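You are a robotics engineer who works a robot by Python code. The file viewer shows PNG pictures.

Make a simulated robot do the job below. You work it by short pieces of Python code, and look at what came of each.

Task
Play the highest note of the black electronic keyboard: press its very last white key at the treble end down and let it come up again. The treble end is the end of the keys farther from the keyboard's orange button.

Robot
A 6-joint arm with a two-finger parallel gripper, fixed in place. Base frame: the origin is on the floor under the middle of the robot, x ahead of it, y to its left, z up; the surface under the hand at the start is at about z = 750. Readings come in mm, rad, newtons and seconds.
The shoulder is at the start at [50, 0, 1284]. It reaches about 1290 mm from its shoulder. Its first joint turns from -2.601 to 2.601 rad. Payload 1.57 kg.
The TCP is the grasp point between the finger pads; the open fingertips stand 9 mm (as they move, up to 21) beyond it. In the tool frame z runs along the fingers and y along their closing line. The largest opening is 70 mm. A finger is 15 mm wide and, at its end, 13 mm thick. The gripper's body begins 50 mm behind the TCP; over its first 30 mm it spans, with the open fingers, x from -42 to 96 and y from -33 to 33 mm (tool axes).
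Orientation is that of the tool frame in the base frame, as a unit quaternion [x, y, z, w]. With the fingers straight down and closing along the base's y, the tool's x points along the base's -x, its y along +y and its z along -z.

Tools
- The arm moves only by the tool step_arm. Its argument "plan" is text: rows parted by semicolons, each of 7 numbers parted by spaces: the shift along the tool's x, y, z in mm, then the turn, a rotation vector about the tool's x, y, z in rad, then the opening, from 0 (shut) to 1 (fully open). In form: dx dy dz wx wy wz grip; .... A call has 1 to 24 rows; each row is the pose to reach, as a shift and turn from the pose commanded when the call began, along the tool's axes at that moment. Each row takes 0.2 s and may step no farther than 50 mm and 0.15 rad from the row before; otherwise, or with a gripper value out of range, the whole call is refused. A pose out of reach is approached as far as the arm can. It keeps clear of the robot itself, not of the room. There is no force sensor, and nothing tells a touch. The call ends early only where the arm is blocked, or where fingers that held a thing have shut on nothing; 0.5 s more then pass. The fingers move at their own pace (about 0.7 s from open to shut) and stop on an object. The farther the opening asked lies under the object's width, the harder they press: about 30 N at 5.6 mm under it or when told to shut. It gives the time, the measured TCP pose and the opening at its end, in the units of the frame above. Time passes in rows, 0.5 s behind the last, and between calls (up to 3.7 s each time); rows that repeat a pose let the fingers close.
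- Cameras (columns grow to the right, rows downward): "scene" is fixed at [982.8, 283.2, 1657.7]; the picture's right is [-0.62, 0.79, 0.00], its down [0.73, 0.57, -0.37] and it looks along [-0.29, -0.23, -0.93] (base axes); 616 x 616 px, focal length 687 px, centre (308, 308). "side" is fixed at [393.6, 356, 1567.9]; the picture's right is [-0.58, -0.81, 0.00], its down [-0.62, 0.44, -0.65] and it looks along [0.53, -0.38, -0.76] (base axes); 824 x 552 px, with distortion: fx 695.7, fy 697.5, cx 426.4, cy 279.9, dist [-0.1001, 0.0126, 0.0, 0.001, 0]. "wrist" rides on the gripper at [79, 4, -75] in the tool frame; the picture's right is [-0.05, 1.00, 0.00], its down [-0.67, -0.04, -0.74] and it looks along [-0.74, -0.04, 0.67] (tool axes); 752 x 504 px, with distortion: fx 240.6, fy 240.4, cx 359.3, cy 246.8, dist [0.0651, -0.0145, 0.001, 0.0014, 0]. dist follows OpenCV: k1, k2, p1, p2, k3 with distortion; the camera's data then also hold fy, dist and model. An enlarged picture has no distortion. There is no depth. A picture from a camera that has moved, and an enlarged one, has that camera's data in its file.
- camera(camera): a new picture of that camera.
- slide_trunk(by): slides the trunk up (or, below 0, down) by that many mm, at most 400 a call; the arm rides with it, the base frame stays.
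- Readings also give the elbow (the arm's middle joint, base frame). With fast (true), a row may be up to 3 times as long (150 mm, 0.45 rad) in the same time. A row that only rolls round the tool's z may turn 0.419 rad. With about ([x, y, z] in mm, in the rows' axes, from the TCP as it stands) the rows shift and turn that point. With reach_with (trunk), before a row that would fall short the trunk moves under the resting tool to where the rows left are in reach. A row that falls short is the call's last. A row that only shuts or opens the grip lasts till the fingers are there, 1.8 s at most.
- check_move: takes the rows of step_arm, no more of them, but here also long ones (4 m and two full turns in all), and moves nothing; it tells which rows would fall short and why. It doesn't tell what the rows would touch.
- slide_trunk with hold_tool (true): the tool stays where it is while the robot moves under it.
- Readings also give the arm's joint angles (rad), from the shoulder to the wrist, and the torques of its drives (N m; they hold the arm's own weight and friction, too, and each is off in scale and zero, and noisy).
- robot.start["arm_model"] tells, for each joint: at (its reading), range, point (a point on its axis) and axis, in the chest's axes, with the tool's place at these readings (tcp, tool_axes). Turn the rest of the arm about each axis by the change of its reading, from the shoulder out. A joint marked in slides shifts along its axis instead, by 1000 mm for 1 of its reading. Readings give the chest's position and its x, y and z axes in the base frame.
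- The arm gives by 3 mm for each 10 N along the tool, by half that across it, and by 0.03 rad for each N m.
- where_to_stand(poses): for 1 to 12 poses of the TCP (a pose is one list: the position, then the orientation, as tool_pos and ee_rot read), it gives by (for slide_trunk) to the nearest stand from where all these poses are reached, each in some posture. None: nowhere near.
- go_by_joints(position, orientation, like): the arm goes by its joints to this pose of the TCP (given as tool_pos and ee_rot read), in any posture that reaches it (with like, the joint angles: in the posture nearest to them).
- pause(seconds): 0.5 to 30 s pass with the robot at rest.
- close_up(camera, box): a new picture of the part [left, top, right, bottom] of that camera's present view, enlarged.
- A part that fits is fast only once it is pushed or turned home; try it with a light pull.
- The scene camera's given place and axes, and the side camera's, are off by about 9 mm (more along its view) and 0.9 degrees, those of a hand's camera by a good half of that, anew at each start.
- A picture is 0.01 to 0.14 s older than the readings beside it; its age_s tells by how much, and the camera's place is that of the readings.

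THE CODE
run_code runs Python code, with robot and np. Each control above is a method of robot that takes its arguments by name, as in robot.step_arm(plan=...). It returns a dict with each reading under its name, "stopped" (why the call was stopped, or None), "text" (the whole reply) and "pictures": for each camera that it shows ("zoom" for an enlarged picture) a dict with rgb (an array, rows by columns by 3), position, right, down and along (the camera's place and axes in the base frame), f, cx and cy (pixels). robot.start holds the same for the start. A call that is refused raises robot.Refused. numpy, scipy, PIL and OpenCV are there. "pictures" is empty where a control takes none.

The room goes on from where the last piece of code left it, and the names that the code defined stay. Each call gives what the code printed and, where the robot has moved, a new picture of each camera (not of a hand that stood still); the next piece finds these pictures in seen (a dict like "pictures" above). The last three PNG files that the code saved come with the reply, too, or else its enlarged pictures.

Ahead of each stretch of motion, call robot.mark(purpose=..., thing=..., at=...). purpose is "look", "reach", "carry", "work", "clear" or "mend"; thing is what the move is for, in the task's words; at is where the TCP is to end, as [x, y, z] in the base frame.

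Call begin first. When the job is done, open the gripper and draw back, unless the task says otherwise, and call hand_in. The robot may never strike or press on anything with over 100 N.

Request:
begin()

```text
The code runs in /workdir/runs/start0.
time: 0.0
tool_pos: [663.2, -119.0, 1097.5]
ee_rot: [-0.001, 1.0, 0.0, 0.001]
grip_width: 69.8
joint angles: [0.192, 0.0, 0.073, 0.073, 0.0, -1.571, -0.192]
joint torques: [0.15, 0.04, 0.37, -0.16, 0.0, -0.02, -0.01]
elbow: [566.1, -102.6, 1284.6]
trunk travel left (down, up): [-779.0, 191.0]
chest position: [-0.2, 0.6, 1284.4]
chest axes: [[1.0, 0.0004, 0.0001], [-0.0004, 1.0, 0.0], [-0.0001, 0.0, 1.0]]
at 0 s; pictures: scene, wrist, side
```

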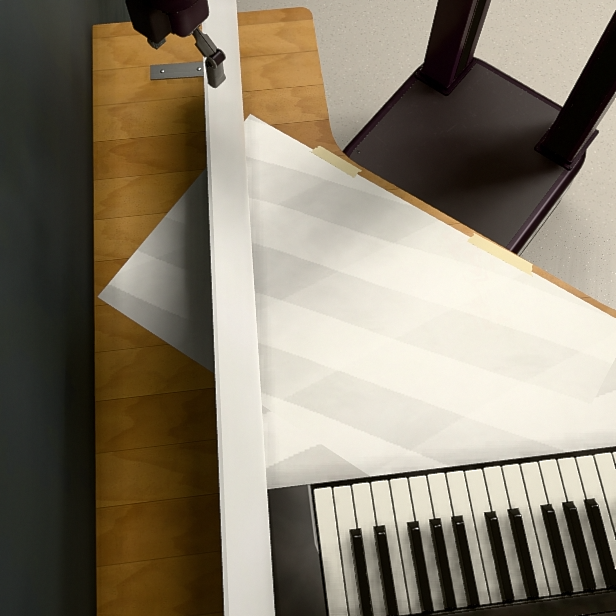

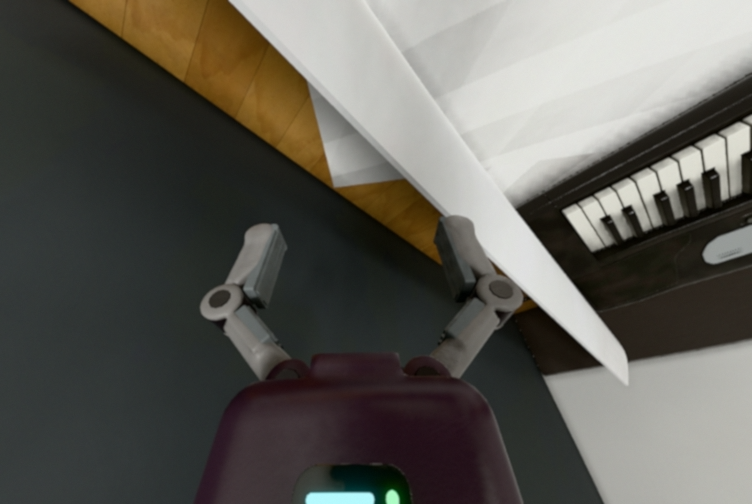

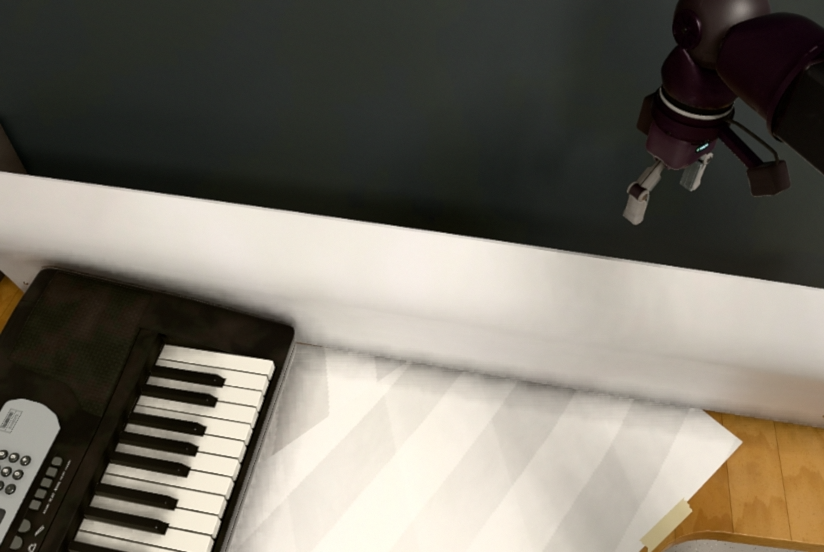

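```python
from PIL import Image
s=robot.start
print(s.keys())
print(s['arm_model'])
for k,p in s['pictures'].items():
    print(k,{a:(b if a!='rgb' else b.shape) for a,b in p.items()})
z1=robot.close_up(camera='scene',box=[250,430,436,616])
z2=robot.close_up(camera='side',box=[120,290,330,430])
z3=robot.close_up(camera='wrist',box=[500,80,752,300])
for z in (z1,z2,z3):
    print({a:(b if a!='rgb' else b.shape) for a,b in z['pictures']['zoom'].items()})
```

```text
dict_keys(['stopped', 'text', 'time', 'tool_pos', 'ee_rot', 'grip_width', 'joint angles', 'joint torques', 'elbow', 'trunk travel left (down, up)', 'chest position', 'chest axes', 'pictures', 'arm_model'])
{'at': [0.19181, 0.00017, 0.07278, 0.07278, 0.00035, -1.56992, -0.19251], 'range': [[-2.56563, 2.56563], [0.0, 0.0], [0.0, 0.31416], [0.0, 0.31416], [-2.86234, 2.86234], [-2.00713, 2.00713], [-3.00197, 3.00197]], 'point': [[50.1, 0.0, -109.8], [50.1, 0.0, 0.2], [475.0, -82.5, 0.1], [566.1, -100.2, 0.1], [566.1, -100.2, 0.1], [664.3, -119.3, 0.1], [664.3, -119.2, -64.9]], 'axis': [[-0.0001, 0.0, -1.0], [0.0, 0.0, 0.0], [0.9817, -0.1906, -0.0001], [0.9817, -0.1906, -0.0001], [0.9817, -0.1906, -0.0001], [-0.1906, -0.9817, -0.0003], [0.0008, 0.0002, -1.0]], 'slides': [False, False, True, True, False, False, False], 'tcp': [664.4, -119.2, -186.0], 'tool_axes': [[-1.0, -0.0007, -0.0008], [-0.0007, 1.0, 0.0002], [0.0008, 0.0002, -1.0]]}
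scene {'position': array([ 982.8,  283.2, 1657.7]), 'right': array([-0.6173,  0.7867,  0.    ]), 'down': array([ 0.7312,  0.5738, -0.3689]), 'along': array([-0.2902, -0.2277, -0.9295]), 'f': 687.0, 'cx': 308.0, 'cy': 308.0, 'age_s': 0.051, 'rgb': (616, 616, 3)}
wrist {'position': array([ 585. , -113.3, 1173.2]), 'right': array([ 5.080e-02,  9.987e-01, -6.000e-04]), 'down': array([ 0.6658, -0.0335,  0.7453]), 'along': array([ 0.7443, -0.0382, -0.6668]), 'f': 240.6, 'cx': 359.3, 'cy': 246.8, 'fy': 240.4, 'dist': array([ 0.0651, -0.0145,  0.001 ,  0.0014,  0.    ]), 'model': 'radial', 'age_s': 0.04, 'rgb': (504, 752, 3)}
side {'position': array([ 393.6,  356. , 1567.9]), 'right': array([-0.5802, -0.8145,  0.    ]), 'down': array([-0.6208,  0.4423, -0.6473]), 'along': array([ 0.5272, -0.3755, -0.7623]), 'f': 695.7, 'cx': 426.4, 'cy': 279.9, 'fy': 697.5, 'dist': array([-0.1001,  0.0126,  0.    ,  0.001 ,  0.    ]), 'model': 'radial', 'age_s': 0.037, 'rgb': (552, 824, 3)}
{'position': array([ 982.8,  283.2, 1657.7]), 'right': array([-0.6173,  0.7867,  0.    ]), 'down': array([ 0.7312,  0.5738, -0.3689]), 'along': array([-0.2902, -0.2277, -0.9295]), 'f': 2275.1, 'cx': 192.1, 'cy': -404.0, 'age_s': 0.051, 'rgb': (616, 616, 3)}
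{'position': array([ 393.6,  356. , 1567.9]), 'right': array([-0.5802, -0.8145,  0.    ]), 'down': array([-0.6208,  0.4423, -0.6473]), 'along': array([ 0.5272, -0.3755, -0.7623]), 'f': 2630.7, 'cx': 1189.3, 'cy': -34.9, 'age_s': 0.037, 'rgb': (549, 824, 3)}
{'position': array([ 585. , -113.3, 1173.2]), 'right': array([ 5.080e-02,  9.987e-01, -6.000e-04]), 'down': array([ 0.6658, -0.0335,  0.7453]), 'along': array([ 0.7443, -0.0382, -0.6668]), 'f': 570.4, 'cx': -131.8, 'cy': 380.4, 'age_s': 0.04, 'rgb': (503, 752, 3)}
at 0 s; pictures: 002_zoom.png, 003_zoom.png, 004_zoom.png
```

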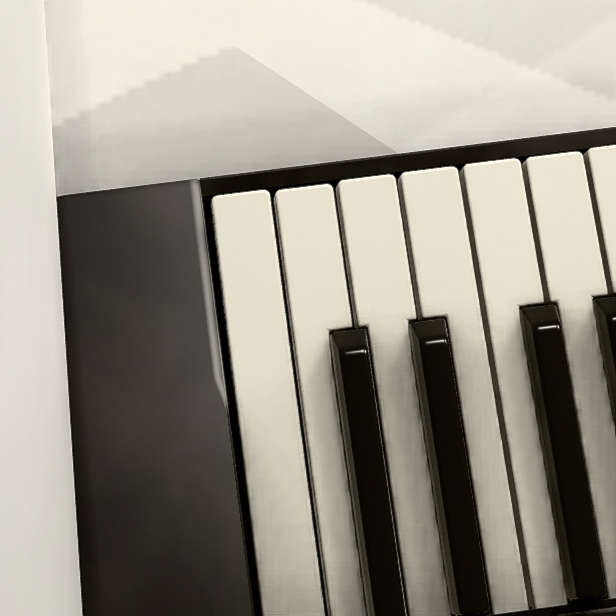

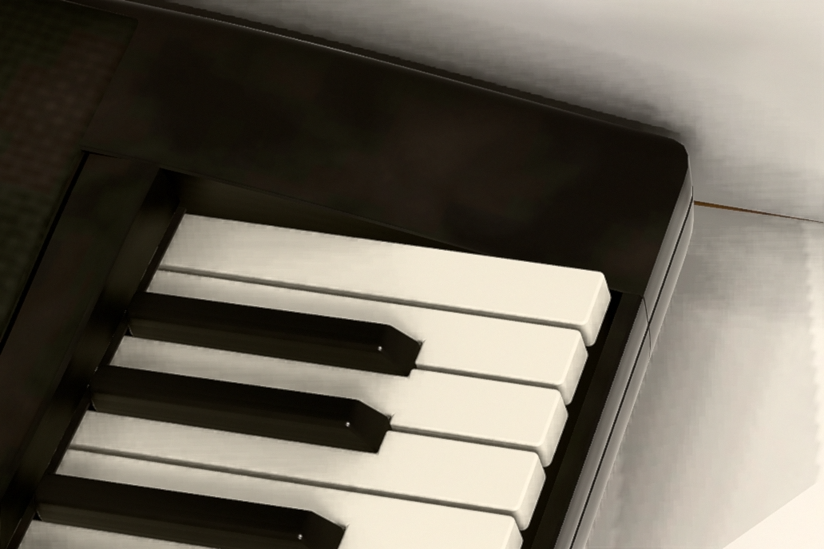

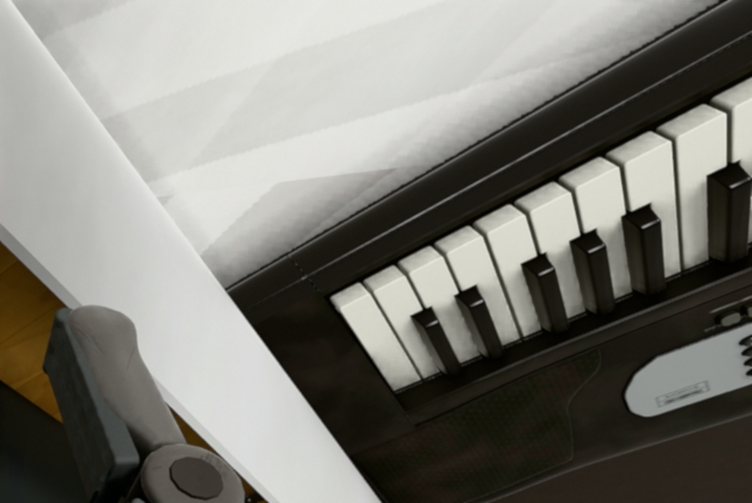

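```python
import cv2
from scipy.spatial.transform import Rotation as R
def ray(p,u,v):
    if 'dist' in p:
        K=np.array([[p['f'],0,p['cx']],[0,p.get('fy',p['f']),p['cy']],[0,0,1]])
        x,y=cv2.undistortPointsIter(np.array([[[u,v]]],float),K,np.array(p['dist']),None,None,(3,100,1e-9))[0,0]
    else:
        x,y=(u-p['cx'])/p['f'],(v-p['cy'])/p['f']
    d=x*p['right']+y*p['down']+p['along']
    return np.array(p['position']),d/np.linalg.norm(d)
def tri(*rs):
    A=np.zeros((3,3));b=np.zeros(3)
    for o,d in rs:
        M=np.eye(3)-np.outer(d,d);A+=M;b+=M@o
    x=np.linalg.solve(A,b)
    return x,[round(float(np.linalg.norm(np.cross(x-o,d))),1) for o,d in rs]
def onz(r,z):
    o,d=r;return o+d*(z-o[2])/d[2]
def proj(p,X):
    v=np.array(X)-p['position'];c=np.array([v@p['right'],v@p['down'],v@p['along']])
    if 'dist' in p:
        K=np.array([[p['f'],0,p['cx']],[0,p.get('fy',p['f']),p['cy']],[0,0,1]])
        return cv2.projectPoints(c[None],np.zeros(3),np.zeros(3),K,np.array(p['dist']))[0][0,0]
    return np.array([p['cx']+p['f']*c[0]/c[2],p['cy']+p['f']*c[1]/c[2]])
np.set_printoptions(precision=3,suppress=True)
A,B,C=[z['pictures']['zoom'] for z in (z1,z2,z3)]
print(tri(ray(A,211,195),ray(B,603,272)))
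print(tri(ray(A,270,190),ray(B,583,328)))
print(tri(ray(A,211,195),ray(B,603,272),ray(C,338,310)))
print(tri(ray(A,270,190),ray(B,583,328),ray(C,370,293)))
print(tri(ray(A,459,167),ray(B,517,513)))
print(tri(ray(B,186,214),ray(C,394,392)))
z4=robot.close_up(camera='side',box=[0,370,273,552])
z5=robot.close_up(camera='scene',box=[430,430,616,616])
z6=robot.close_up(camera='wrist',box=[540,160,680,270])
```

```text
(array([901.193, 229.776, 839.559]), [2.4, 2.4])
(array([886.825, 244.859, 837.486]), [2.4, 2.4])
(array([898.699, 231.186, 840.034]), [4.4, 2.3, 4.7])
(array([883.908, 246.466, 838.848]), [4.8, 2.2, 5.2])
(array([839.051, 292.363, 835.83 ]), [2.3, 2.3])
(array([998.024, 336.365, 841.927]), [2.8, 2.8])
at 0 s; pictures: 005_zoom.png, 006_zoom.png, 007_zoom.png
```

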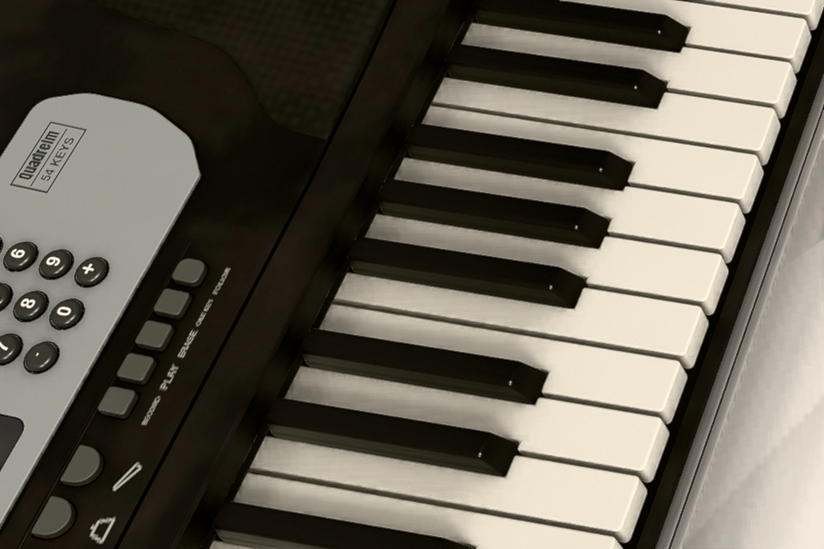

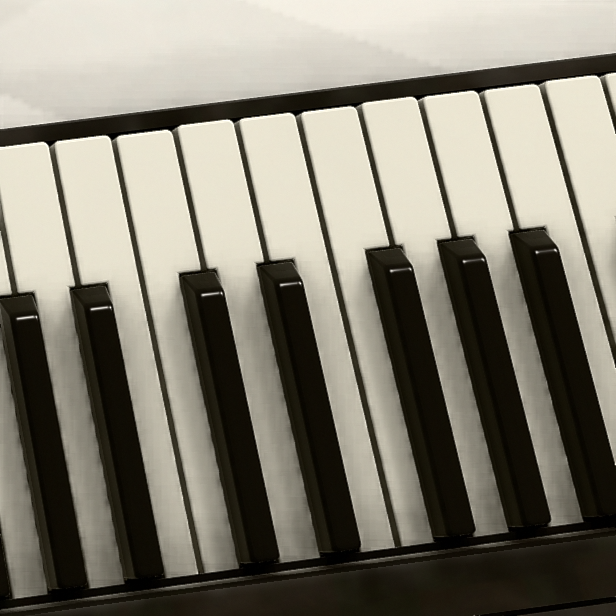

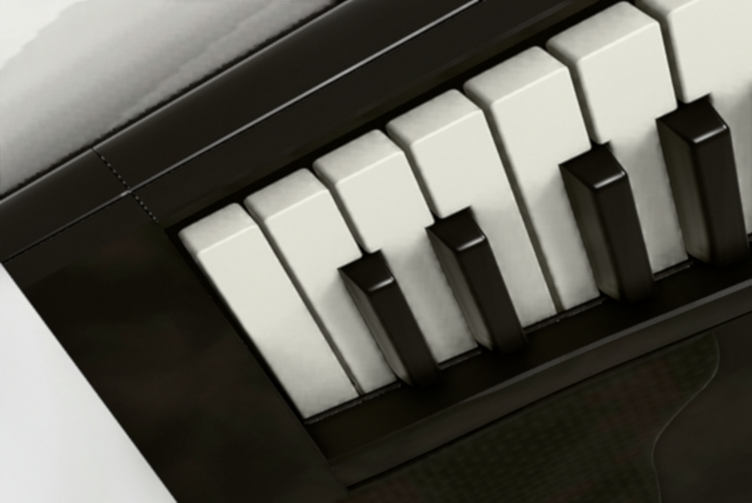

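```python
P=s['pictures']
for uv in [(296,343),(500,376),(700,408),(820,423)]: print('side bottom',onz(ray(P['side'],*uv),750))
for uv in [(243,115),(257,320),(268,485)]: print('scene bottom',onz(ray(P['scene'],*uv),750))
def plane(p,a,b):
    o,d1=ray(p,*a);_,d2=ray(p,*b);n=np.cross(d1,d2);return o,n/np.linalg.norm(n)
def hit(r,pl):
    o,d=r;return o+d*((pl[0]-o)@pl[1])/(d@pl[1])
pl=plane(P['scene'],(205,90),(221,610))
for uv in [(2,171),(200,200),(400,228),(600,256),(820,288)]: print('top',hit(ray(P['side'],*uv),pl))
for uv in [(230,2),(628,386)]: print('top w',hit(ray(P['wrist'],*uv),pl))
print(tri(ray(B,686,148),ray(P['scene'],250,490)))
print(onz(ray(B,686,148),830))
C2=z6['pictures']['zoom']
print(tri(ray(A,211,195),ray(B,603,272),ray(C2,196,254)))
print(tri(ray(A,270,190),ray(B,583,328),ray(C2,256,225)))
print(tri(ray(B,186,214),ray(C2,307,418)))
print(tri(ray(B,160,265),ray(C2,358,395)))
```

```text
side bottom [971.379 174.849 750.   ]
side bottom [758.399 -28.855 750.   ]
side bottom [ 559.104 -216.995  750.   ]
side bottom [ 443.456 -333.74   750.   ]
scene bottom [ 502.264 -226.044  750.   ]
scene bottom [758.187  15.453 750.   ]
scene bottom [924.442 171.862 750.   ]
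top [1240.452  416.703 1010.709]
top [1035.648  227.479 1009.786]
top [ 856.479   62.556 1012.805]
top [ 693.649  -87.1   1016.952]
top [ 522.195 -244.752 1020.885]
top w [ 595.039 -183.221  985.43 ]
top w [2042.514 1129.843  841.3  ]
(array([947.3  , 173.458, 816.538]), [6.6, 6.6])
[937.486 183.321 830.   ]
(array([898.323, 231.373, 839.914]), [4.8, 2.6, 5.5])
(array([884.162, 246.362, 839.087]), [4.6, 1.9, 4.7])
(array([997.32 , 336.498, 841.812]), [3.5, 3.5])
(array([984.243, 351.112, 840.198]), [3.3, 3.3])
at 0 s; pictures: none, as the robot has not moved
```

```python
print('paper corner',tri(ray(P['scene'],249,114),ray(P['side'],742,442)))
print('paper corner2',tri(ray(P['scene'],98,296),ray(P['wrist'],334,187)))
print('tape',tri(ray(P['scene'],311,151),ray(P['side'],684,499)))
print('finger',tri(ray(P['scene'],217,86),ray(P['side'],633,222)))
print('finger tips proj',[proj(P[c],[663.2,-119+41,1088.5]) for c in ('scene','side','wrist')],[proj(P[c],[663.2,-119-41,1088.5]) for c in ('scene','side','wrist')])
z7=robot.close_up(camera='scene',box=[110,0,290,180])
z8=robot.close_up(camera='side',box=[560,60,824,236])
z9=robot.close_up(camera='scene',box=[190,450,356,616])
```

```text
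paper corner (array([ 491.769, -223.959,  745.802]), [1.7, 1.7])
paper corner2 (array([ 869.875, -182.295,  753.331]), [2.9, 2.9])
tape (array([ 485.218, -102.201,  744.509]), [1.3, 1.3])
finger (array([ 668.086,  -84.761, 1087.596]), [3.4, 3.4])
finger tips proj [array([223.238,  82.628]), array([629.192, 229.352]), array([443.485, 220.624])] [array([164.109,  43.725]), array([684.429, 196.325]), array([270.634, 227.081])]
at 0 s; pictures: 008_zoom.png, 009_zoom.png, 010_zoom.png
```

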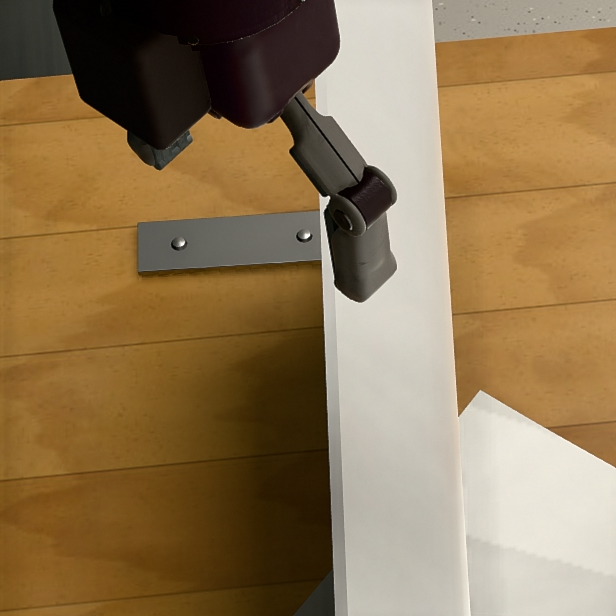

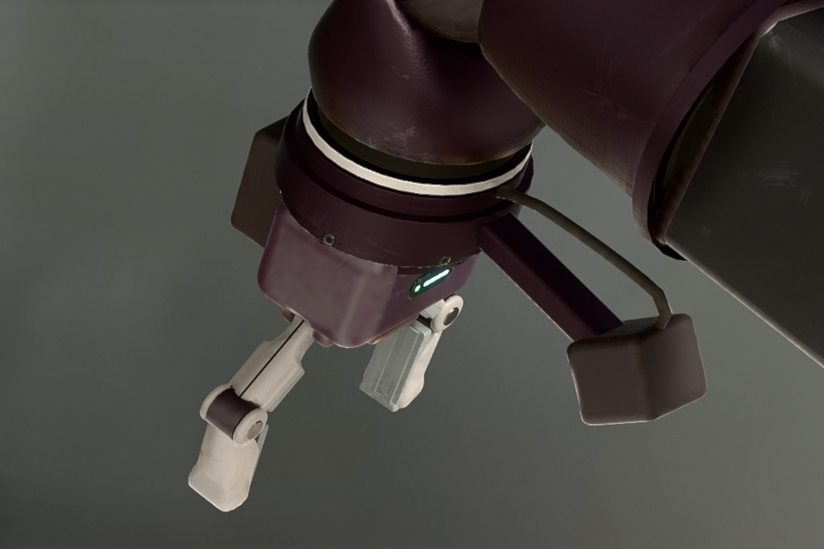

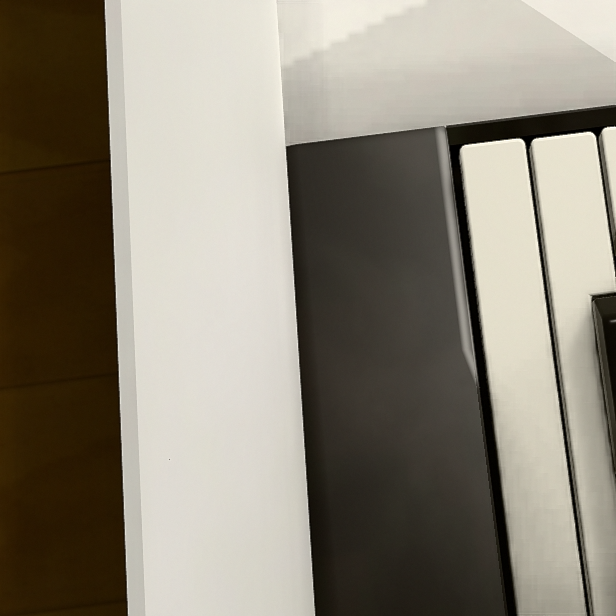

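```python
plR=plane(P['scene'],(243,115),(274.5,614))
plL=plane(P['scene'],(205,90),(224,614))
for uv in [(2,171),(200,200),(400,228),(600,256),(820,288)]: print('top',hit(ray(P['side'],*uv),plR))
for uv in [(205,90),(214,370),(224,614)]: print('scene left on table',onz(ray(P['scene'],*uv),750))
for uv in [(230,2),(330,100),(440,210),(540,305),(624,386)]: print('w left: R',hit(ray(P['wrist'],*uv),plR),'L',hit(ray(P['wrist'],*uv),plL))
for uv in [(365,2),(440,105),(515,208),(570,280),(626,352)]: print('w right: R',hit(ray(P['wrist'],*uv),plR),'L',hit(ray(P['wrist'],*uv),plL))
z10=robot.close_up(camera='wrist',box=[480,230,720,410])
z11=robot.close_up(camera='side',box=[0,120,300,320])
z12=robot.close_up(camera='wrist',box=[200,0,530,220])
```

```text
top [1161.17   411.02  1062.873]
top [ 977.609  239.096 1060.238]
top [ 816.174   88.107 1061.139]
top [ 668.488  -49.944 1063.152]
top [ 511.844 -196.394 1064.917]
scene left on table [ 502.744 -306.404  750.   ]
scene left on table [851.049  15.868 750.   ]
scene left on table [1074.884  226.512  750.   ]
w left: R [ 586.129 -121.162 1152.086] L [ 595.093 -183.594  984.429]
w left: R [ 591.688 -116.014 1151.287] L [ 645.84  -137.985  973.855]
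w left: R [ 603.572 -104.897 1151.25 ] L [755.606 -36.105 971.558]
w left: R [ 627.46   -82.573 1150.829] L [985.265 176.358 962.31 ]
w left: R [ 678.897  -34.38  1151.837] L [1491.478  648.596  966.96 ]
w right: R [ 540.279 -120.554 1814.42 ] L [ 551.196 -118.783 1657.901]
w right: R [ 474.7   -203.007 1493.316] L [ 436.584 -234.006 1603.937]
w right: R [ 327.482 -342.008 1474.203] L [ 227.707 -430.622 1590.827]
w right: R [ 135.161 -522.505 1465.841] L [ -38.301 -680.298 1578.687]
w right: R [-201.922 -839.676 1438.803] L [ -537.869 -1149.775  1552.191]
at 0 s; pictures: 011_zoom.png, 012_zoom.png, 013_zoom.png
```

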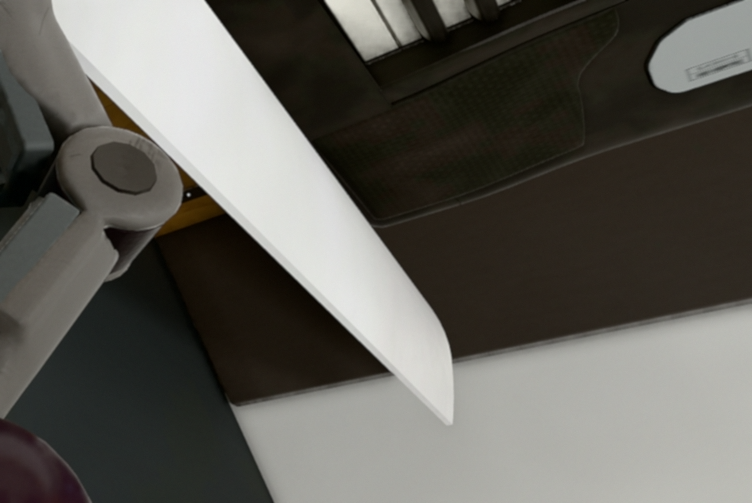

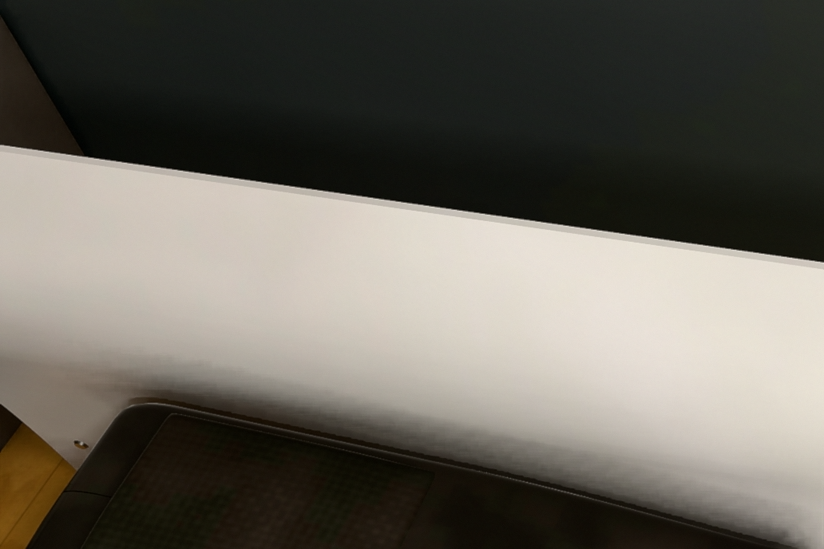

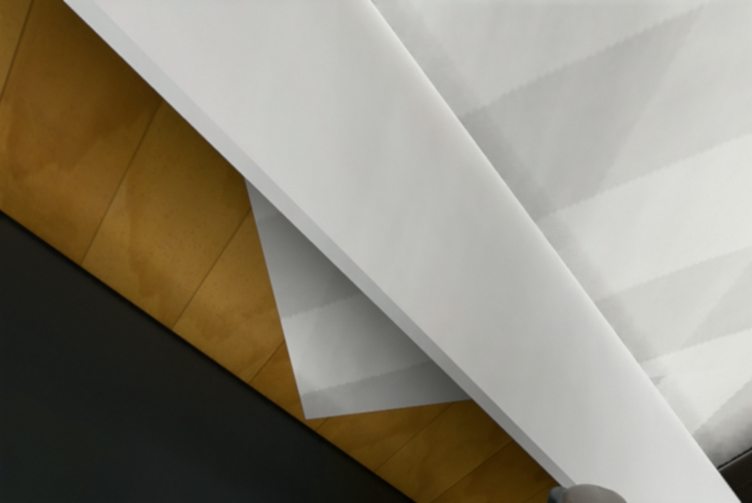

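```python
d=np.array([0.733,0.680,0]);d/=np.linalg.norm(d);n=np.array([-d[1],d[0],0])
def sec(cam,uv,zs=(750,850,900,950,1000,1050)):
    r=ray(P[cam],*uv);return [round(float(onz(r,z)@n),1) for z in zs], round(float(onz(r,900)@d))
for name,cam,uvs in [('scene R','scene',[(243,115),(268,489),(274.5,614)]),('scene L','scene',[(205,90),(218.3,450),(224,614)]),
  ('side top','side',[(2,171),(200,200),(400,228),(600,256),(820,288)]),('side bot','side',[(296,343),(700,408)]),
  ('w left','wrist',[(230,2),(330,100),(440,210),(540,305),(624,386)]),('w right','wrist',[(365,2),(440,105),(515,208),(570,280),(626,352)])]:
    for uv in uvs: print(name,uv,sec(cam,uv))
K0=np.array([892,238,839.]);print('key',K0@n,K0@d,'tcp',np.array([663,-119,0])@n,np.array([663,-119,0])@d)
print(tri(ray(z11['pictures']['zoom'],135,402),ray(z10['pictures']['zoom'],380,226)))
```

```text
scene R (243, 115) ([-507.3, -502.2, -499.6, -497.1, -494.5, -491.9], 330)
scene R (268, 489) ([-503.0, -498.4, -496.1, -493.7, -491.4, -489.1], 818)
scene R (274.5, 614) ([-504.2, -499.4, -497.0, -494.6, -492.2, -489.8], 941)
scene L (205, 90) ([-566.5, -554.9, -549.1, -543.2, -537.4, -531.6], 285)
scene L (218.3, 450) ([-565.1, -553.6, -547.8, -542.1, -536.3, -530.6], 772)
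scene L (224, 614) ([-565.0, -553.5, -547.8, -542.0, -536.3, -530.5], 937)
side top (2, 171) ([-786.8, -691.4, -643.7, -596.1, -548.4, -500.7], 1324)
side top (200, 200) ([-784.7, -689.6, -642.0, -594.5, -546.9, -499.3], 989)
side top (400, 228) ([-787.5, -692.1, -644.3, -596.6, -548.9, -501.1], 699)
side top (600, 256) ([-791.9, -695.9, -647.9, -599.9, -551.9, -503.9], 432)
side top (820, 288) ([-796.0, -699.5, -651.2, -603.0, -554.7, -506.5], 147)
side bot (296, 343) ([-532.5, -468.2, -436.0, -403.9, -371.8, -339.6], 776)
side bot (700, 408) ([-539.3, -474.2, -441.6, -409.1, -376.5, -344.0], 312)
w left (230, 2) ([-611.8, -580.9, -565.4, -550.0, -534.5, -519.0], 293)
w left (330, 100) ([-607.2, -577.4, -562.4, -547.5, -532.6, -517.7], 390)
w left (440, 210) ([-605.7, -576.2, -561.5, -546.7, -532.0, -517.2], 592)
w left (540, 305) ([-601.1, -572.7, -558.5, -544.3, -530.1, -515.9], 987)
w left (624, 386) ([-599.8, -571.7, -557.7, -543.6, -529.6, -515.5], 1919)
w right (365, 2) ([-497.5, -493.6, -491.6, -489.7, -487.7, -485.7], 368)
w right (440, 105) ([-493.2, -490.3, -488.8, -487.4, -485.9, -484.5], 473)
w right (515, 208) ([-491.4, -488.9, -487.7, -486.5, -485.2, -484.0], 664)
w right (570, 280) ([-489.5, -487.5, -486.5, -485.5, -484.4, -483.4], 920)
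w right (626, 352) ([-485.2, -484.2, -483.7, -483.2, -482.7, -482.2], 1453)
key -432.1732081597097 815.8028672105439 tcp -538.1506889394511 405.12200136995045
(array([1172.981,  428.234,  887.324]), [5.7, 5.7])
at 0 s; pictures: none, as the robot has not moved
```

```python
Z10=z10['pictures']['zoom']
c=onz(ray(Z10,450,424),1010);print(c,c@d,c@n)
ple=(c,d)
for uv in [(447,425),(453,421),(454,395),(452,365),(447,340),(438,315),(425,295)]:
    x=hit(ray(Z10,*uv),ple);print(uv,round(x@n,1),round(x[2],1))
Z11=z11['pictures']['zoom']
for uv in [(2,405),(40,440),(75,468),(80,444)]:
    x=hit(ray(Z11,*uv),ple);print('side end',uv,round(x@n,1),round(x[2],1))
Z7=z7['pictures']['zoom'];Z8=z8['pictures']['zoom']
T0=np.array(s['tool_pos']);R0=R.from_quat(s['ee_rot'])
def tool(x): return R0.inv().apply(x-T0)
for a,b in [((165,150),(232,222)),((250,128),(260,282)),((360,302),(190,483)),((396,270),(230,510)),((338,55),(345,345))]:
    x,e=tri(ray(Z7,*a),ray(Z8,*b));print(tool(x),e)
za=robot.close_up(camera='side',box=[600,0,824,150])
zb=robot.close_up(camera='wrist',box=[560,310,686,394])
```

```text
[1294.713  491.476 1010.   ] 1283.4277255965867 -520.2335295616576
(447, 425) -522.6 1010.4
(453, 421) -517.1 1008.1
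(454, 395) -505.8 989.1
(452, 365) -494.6 966.2
(447, 340) -487.0 946.1
(438, 315) -481.9 924.6
(425, 295) -481.4 905.7
side end (2, 405) -517.2 825.9
side end (40, 440) -523.2 789.1
side end (75, 468) -530.6 755.0
side end (80, 444) -542.2 763.4
[-45.384  11.182 -69.047] [3.6, 3.6]
[-23.135  20.631 -64.334] [3.4, 3.4]
[-12.891  40.49    2.239] [2.6, 2.6]
[ 3.369 39.885  2.667] [3.5, 3.5]
[ 11.719  21.384 -63.325] [3.7, 3.7]
at 0 s; pictures: 014_zoom.png, 015_zoom.png
```

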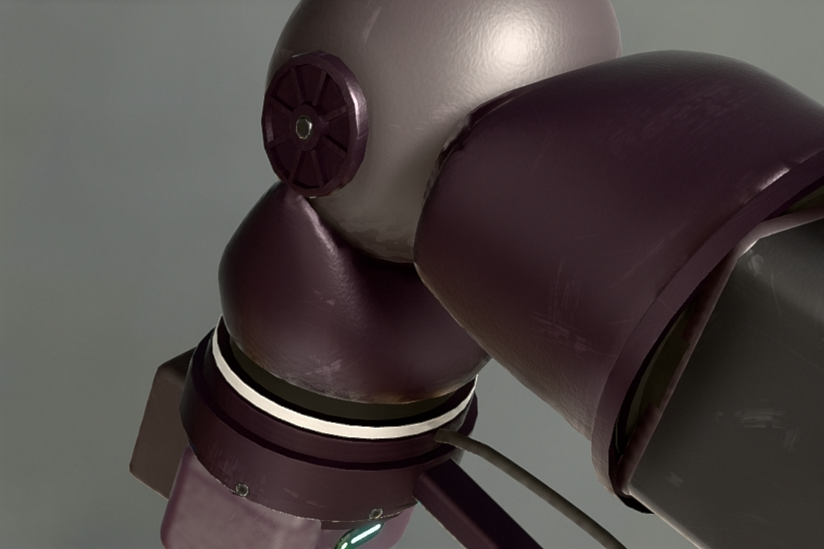

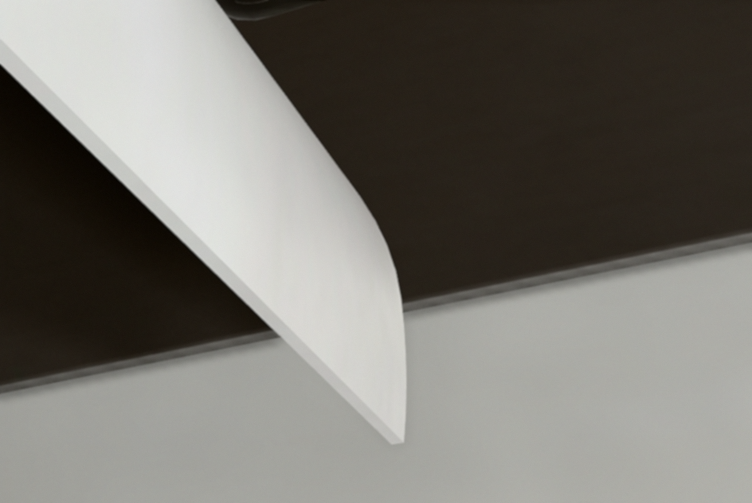

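```python
def ang(a,b): v=b-a;return np.degrees(np.arctan2(v[1],v[0]))
print(ang(onz(ray(A,272,200),839),onz(ray(A,327,610),839)),ang(onz(ray(B,583,328),839),onz(ray(B,160,265),839)),ang(onz(ray(C2,258,225),839),onz(ray(C2,358,395),839)))
th=np.radians(46)
ka=np.array([np.cos(th),np.sin(th),0]);kn=np.array([-ka[1],ka[0],0]);up=np.array([0,0,1.])
tl=np.radians(10)
zt=-(up*np.cos(tl)+kn*np.sin(tl));yt=ka;xt=np.cross(yt,zt)
Rg=R.from_matrix(np.c_[xt,yt,zt]);print(Rg.as_matrix(),(R0.inv()*Rg).as_rotvec())
Kp=K0+ka*24
tip_h=Kp+up*90
Th=tip_h-zt*20
print(Kp,Th)
from scipy.spatial.transform import Slerp
def rows(Tc,Rc,poses):
    out=[]
    for T,Rr,g in poses:
        v=np.r_[Rc.inv().apply(T-Tc),(Rc.inv()*Rr).as_rotvec(),g]
        out.append(' '.join('%.4f'%x for x in v))
    return '; '.join(out)
N=18
c1=T0+np.array([60,150,5.]);c2=Th+np.array([-30,-20,140.])
sl=Slerp([0,1],R.concatenate([R0,Rg]))
poses=[]
for i in range(1,N+1):
    t=i/N;u=t*t*(3-2*t)
    T=(1-u)**3*T0+3*u*(1-u)**2*c1+3*u*u*(1-u)*c2+u**3*Th
    poses.append((T,sl(min(1,u*1.1)),max(0,1-t*2)))
for i,(T,_,g) in enumerate(poses): print(T,round(T@n),g,round(np.linalg.norm(T-(poses[i-1][0] if i else T0))))
plan1=rows(T0,R0,poses)
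print(robot.check_move(plan=plan1)['text'])
print(robot.check_move(plan=rows(T0,R0,poses+[(Th-up*102,Rg,0)]))['text'])
print(robot.where_to_stand(poses=[list(Th)+list(Rg.as_quat()),list(Th-up*102)+list(Rg.as_quat())])['text'])
```

```text
45.23959383371054 44.863352268770626 45.185276173130646
[[-0.708  0.695  0.125]
 [ 0.684  0.719 -0.121]
 [-0.174 -0.    -0.985]] [ 0.068 -0.164  0.768]
[908.672 255.264 839.   ] [906.174 257.677 948.696]
[ 664.827 -114.974 1097.629] -536 0.8888888888888888 4
[ 669.692 -103.378 1097.944] -531 0.7777777777777778 13
[ 677.976  -84.833 1098.258] -523 0.6666666666666667 20
[ 689.924  -59.991 1098.279] -513 0.5555555555555556 28
[ 705.624  -29.707 1097.602] -502 0.4444444444444444 34
[ 724.851    4.855 1095.726] -489 0.33333333333333337 40
[ 747.      42.202 1092.093] -477 0.2222222222222222 44
[ 771.105   80.575 1086.158] -465 0.11111111111111116 46
[ 795.937  118.088 1077.473] -455 0 46
[ 820.148  152.916 1065.793] -446 0 44
[ 842.455  183.495 1051.164] -438 0 41
[ 861.806  208.719 1034.01 ] -433 0 36
[ 877.523  228.069 1015.166] -430 0 31
[889.374 241.674 995.887] -428 0 26
[897.57  250.258 977.774] -427 0 22
[902.662 254.97  962.659] -427 0 17
[905.342 257.097 952.411] -427 0 11
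[906.174 257.677 948.696] -427 0 4
would fall short: row 7, 8, 9, 10, 11, 12, 13, 14, 15, 16, 17, 18 (row 7: the arm can't take that pose from this posture; short by 33.0 mm and 0.052 rad; no clear posture reaches the last pose from here; with reach_with the robot looks for a place from which the rows are in reach)
would fall short: row 7, 8, 9, 10, 11, 12, 13, 14, 15, 16, 17, 18, 19 (row 7: the arm can't take that pose from this posture; short by 33.0 mm and 0.052 rad; no clear posture reaches the last pose from here; with reach_with the robot looks for a place from which the rows are in reach)
by: None
at 0 s; pictures: scene, wrist, side
```

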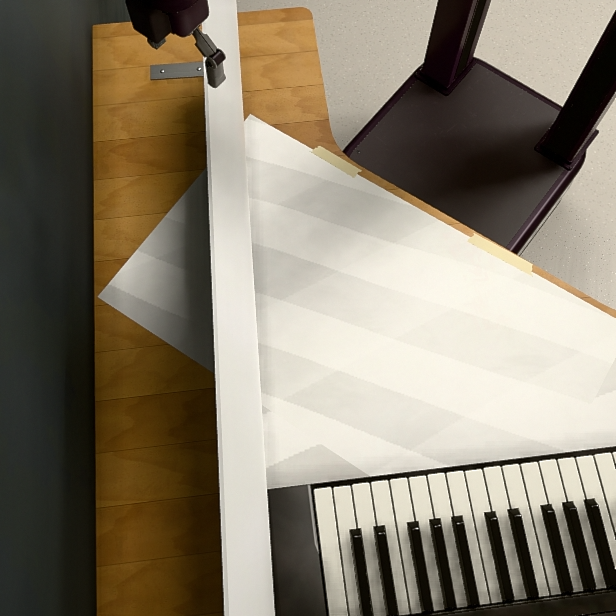

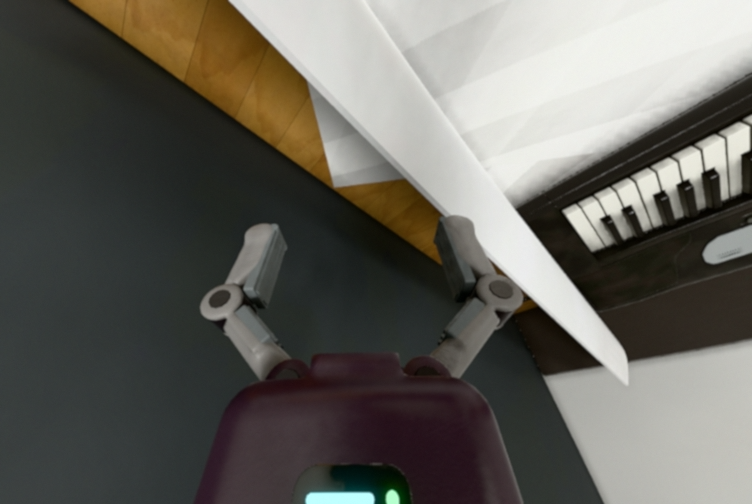

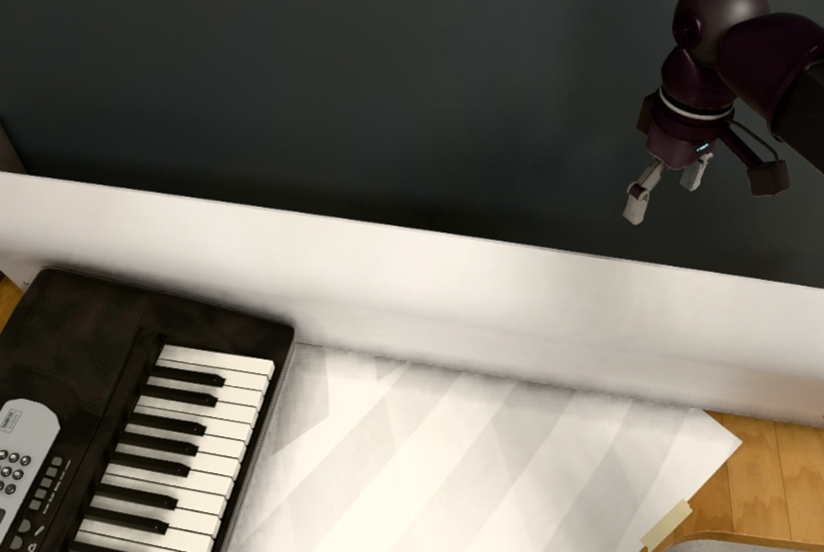

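```python
def cm(poses,Tc=None,Rc=None,**k):
    try: return robot.check_move(plan=rows(T0 if Tc is None else Tc,R0 if Rc is None else Rc,poses),**k)['text']
    except Exception as e: return 'ERR '+str(e)
for dz in (-2,-4,-6,-10,-20,-40,-80,5,20):
    print(dz,cm([(T0+up*dz,R0,1)]))
Tl=Th.copy();Tl[2]=T0[2]
print('level',cm([(Tl,R0,0)]))
print('level tilted',cm([(Tl+up*2.8,Rg,0)]))
for dz in (0,-50,-102):
    print(robot.where_to_stand(poses=[list(Th+up*dz)+list(Rg.as_quat())])['text'])
for dz in (10,20,40,60):
    print(dz,robot.where_to_stand(poses=[list(Th)+list(Rg.as_quat()),list(Th-up*dz)+list(Rg.as_quat())])['text'])
print(cm(poses,reach_with='trunk'))
print([m for m in dir(robot) if not m.startswith('_')])
```

```text
-2 every row is in reach
-4 would fall short: row 1 (row 1: the arm can't take that pose from this posture; short by 4.0 mm and 0.0 rad; no clear posture reaches the last pose from here; with reach_with the robot looks for a place from which the rows are in reach)
-6 would fall short: row 1 (row 1: the arm can't take that pose from this posture; short by 6.0 mm and 0.0 rad; no clear posture reaches the last pose from here; with reach_with the robot looks for a place from which the rows are in reach)
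-10 would fall short: row 1 (row 1: the arm can't take that pose from this posture; short by 10.0 mm and 0.0 rad; no clear posture reaches the last pose from here; with reach_with the robot looks for a place from which the rows are in reach)
-20 would fall short: row 1 (row 1: the arm can't take that pose from this posture; short by 20.0 mm and 0.0 rad; no clear posture reaches the last pose from here; with reach_with the robot looks for a place from which the rows are in reach)
-40 would fall short: row 1 (row 1: the arm can't take that pose from this posture; short by 39.0 mm and 0.0 rad; no clear posture reaches the last pose from here; with reach_with the robot looks for a place from which the rows are in reach)
-80 would fall short: row 1 (row 1: the arm can't take that pose from this posture; short by 79.0 mm and 0.0 rad; no clear posture reaches the last pose from here; with reach_with the robot looks for a place from which the rows are in reach)
5 would fall short: row 1 (row 1: the arm can't take that pose from this posture; short by 5.0 mm and 0.0 rad; no clear posture reaches the last pose from here; it does with the tool turned by [-0.262, 0.0, 0.0] rad about the base axes; with reach_with the robot looks for a place from which the rows are in reach)
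20 would fall short: row 1 (row 1: the arm can't take that pose from this posture; short by 20.0 mm and 0.0 rad; no clear posture reaches the last pose from here; with reach_with the robot looks for a place from which the rows are in reach)
level every row is in reach
level tilted every row is in reach
by: None
by: None
by: None
10 by: None
20 by: None
40 by: None
60 by: None
would fall short: row 7, 8, 9, 10, 11, 12, 13, 14, 15, 16, 17, 18 (row 7: the arm can't take that pose from this posture; short by 33.0 mm and 0.052 rad; no clear posture reaches the last pose from here; with reach_with the robot looks for a place from which the rows are in reach)
['Refused', 'start']
at 0 s; pictures: scene, wrist, side
```

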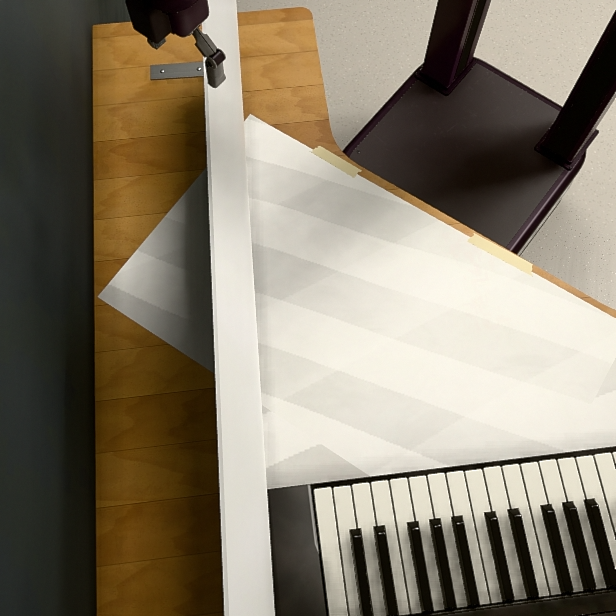

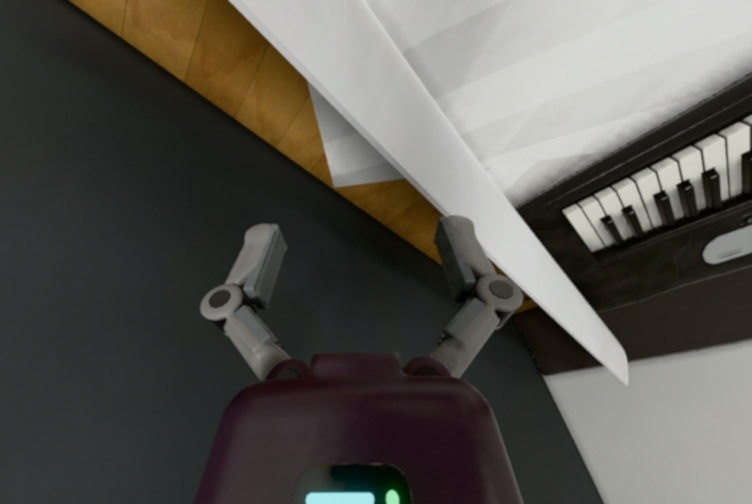

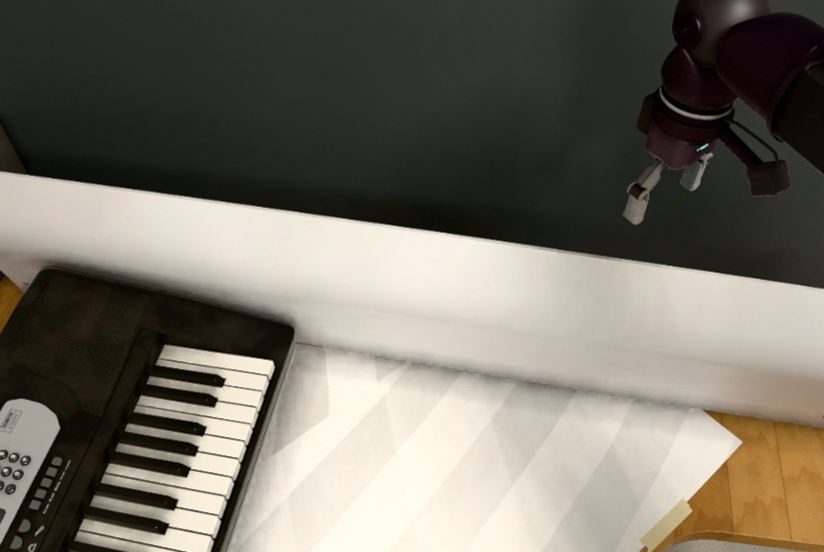

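```python
th=np.radians(45.1)
ka=np.array([np.cos(th),np.sin(th),0]);kn=np.array([-ka[1],ka[0],0])
zt=-(up*np.cos(tl)+kn*np.sin(tl));yt=ka;xt=np.cross(yt,zt)
Rg=R.from_matrix(np.c_[xt,yt,zt])
Kp=K0+ka*21
L=186.5
Wz=T0[2]+L
Ta=Kp-zt*20;Ta[2]=Wz+L*zt[2]
sl=Slerp([0,1],R.concatenate([R0,Rg]))
N=15;poses=[]
for i in range(1,N+1):
    t=i/N;u=t*t*(3-2*t);Rr=sl(u)
    T=T0+(Ta-T0)*u;T[2]=Wz+L*Rr.apply([0,0,1])[2]
    poses.append((T,Rr,max(0,1-t*1.5)))
chk=cm(poses);print(chk,Ta)
if chk.startswith('every'):
    robot.mark(purpose='reach',thing='last white key at the treble end of the keyboard',at=[float(x) for x in Ta])
    r1=robot.step_arm(plan=rows(T0,R0,poses));print(r1['text'])
```

```text
every row is in reach [ 904.363  255.327 1100.333]
time: 3.4
tool_pos: [905.5, 251.6, 1100.0]
ee_rot: [0.379, 0.921, -0.033, 0.079]
grip_width: 0.0
joint angles: [-0.319, 0.0, 0.199, 0.199, -0.154, -1.496, 1.108]
joint torques: [0.31, 0.05, -0.34, -0.29, -0.09, 0.19, -0.06]
elbow: [788.1, 241.7, 1285.2]
joints allow a turn about the tool's z of: [1.745, -4.014]
trunk travel left (down, up): [-779.0, 191.0]
chest position: [-0.1, 0.6, 1284.6]
chest axes: [[1.0, 0.0004, 0.0], [-0.0004, 1.0, 0.0], [0.0, 0.0, 1.0]]
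at 3 s; pictures: scene, wrist, side
```

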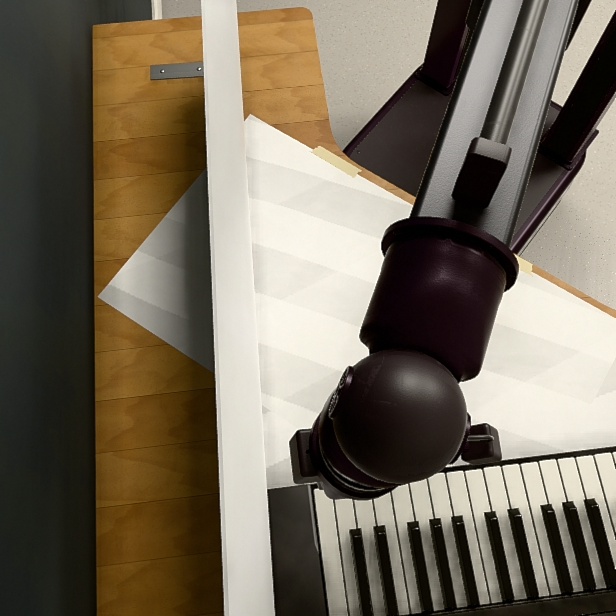

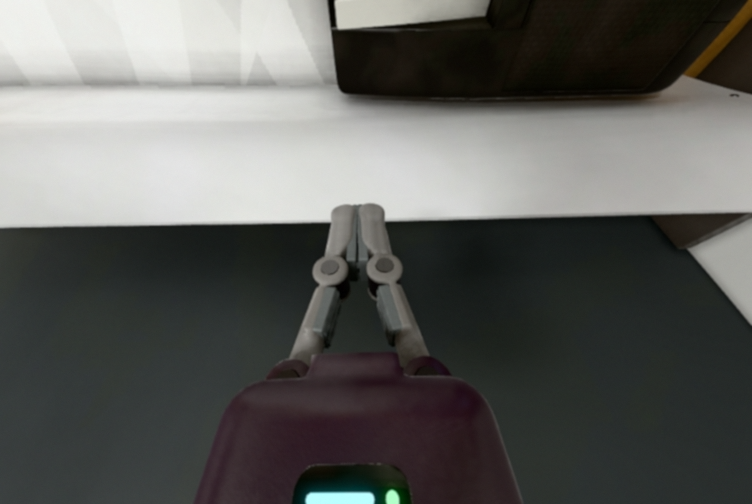

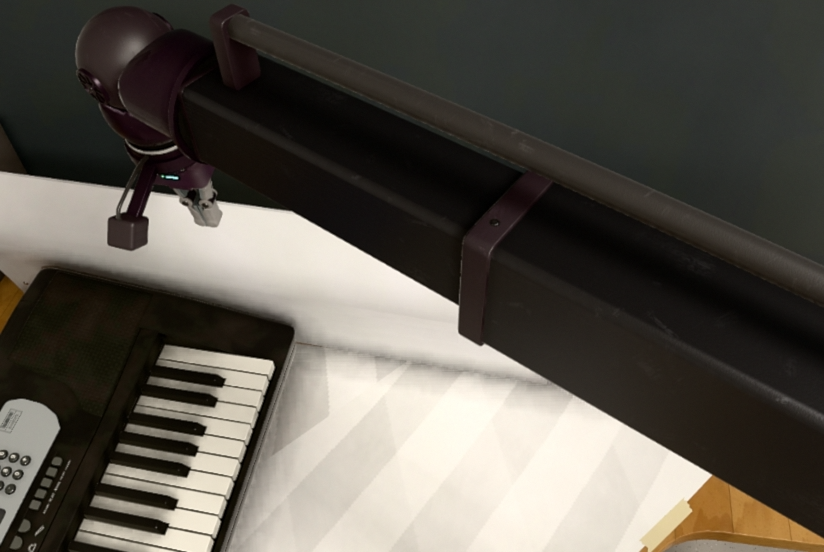

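```python
w1=robot.close_up(camera='wrist',box=[320,0,510,127])
f1=robot.close_up(camera='wrist',box=[296,180,422,264])
s1=robot.close_up(camera='side',box=[125,160,263,252])
print(w1['text'],w1.keys())
for z in (r1['pictures']['wrist'],seen['wrist'],w1['pictures']['zoom']):
    print({a:(b if a!='rgb' else b.shape) for a,b in z.items()})
```

```text
4.08 times; it has an f, cx and cy of its own dict_keys(['stopped', 'text', '4.08 times; it has an f, cx and cy of its own', 'pictures'])
Traceback (most recent call last):
  File "code11", line 5, in <module>
    for z in (r1['pictures']['wrist'],seen['wrist'],w1['pictures']['zoom']):
              ~~~~~~~~~~~~~~^^^^^^^^^
KeyError: 'wrist'
at 3 s; pictures: 043_zoom.png, 044_zoom.png, 045_zoom.png
```

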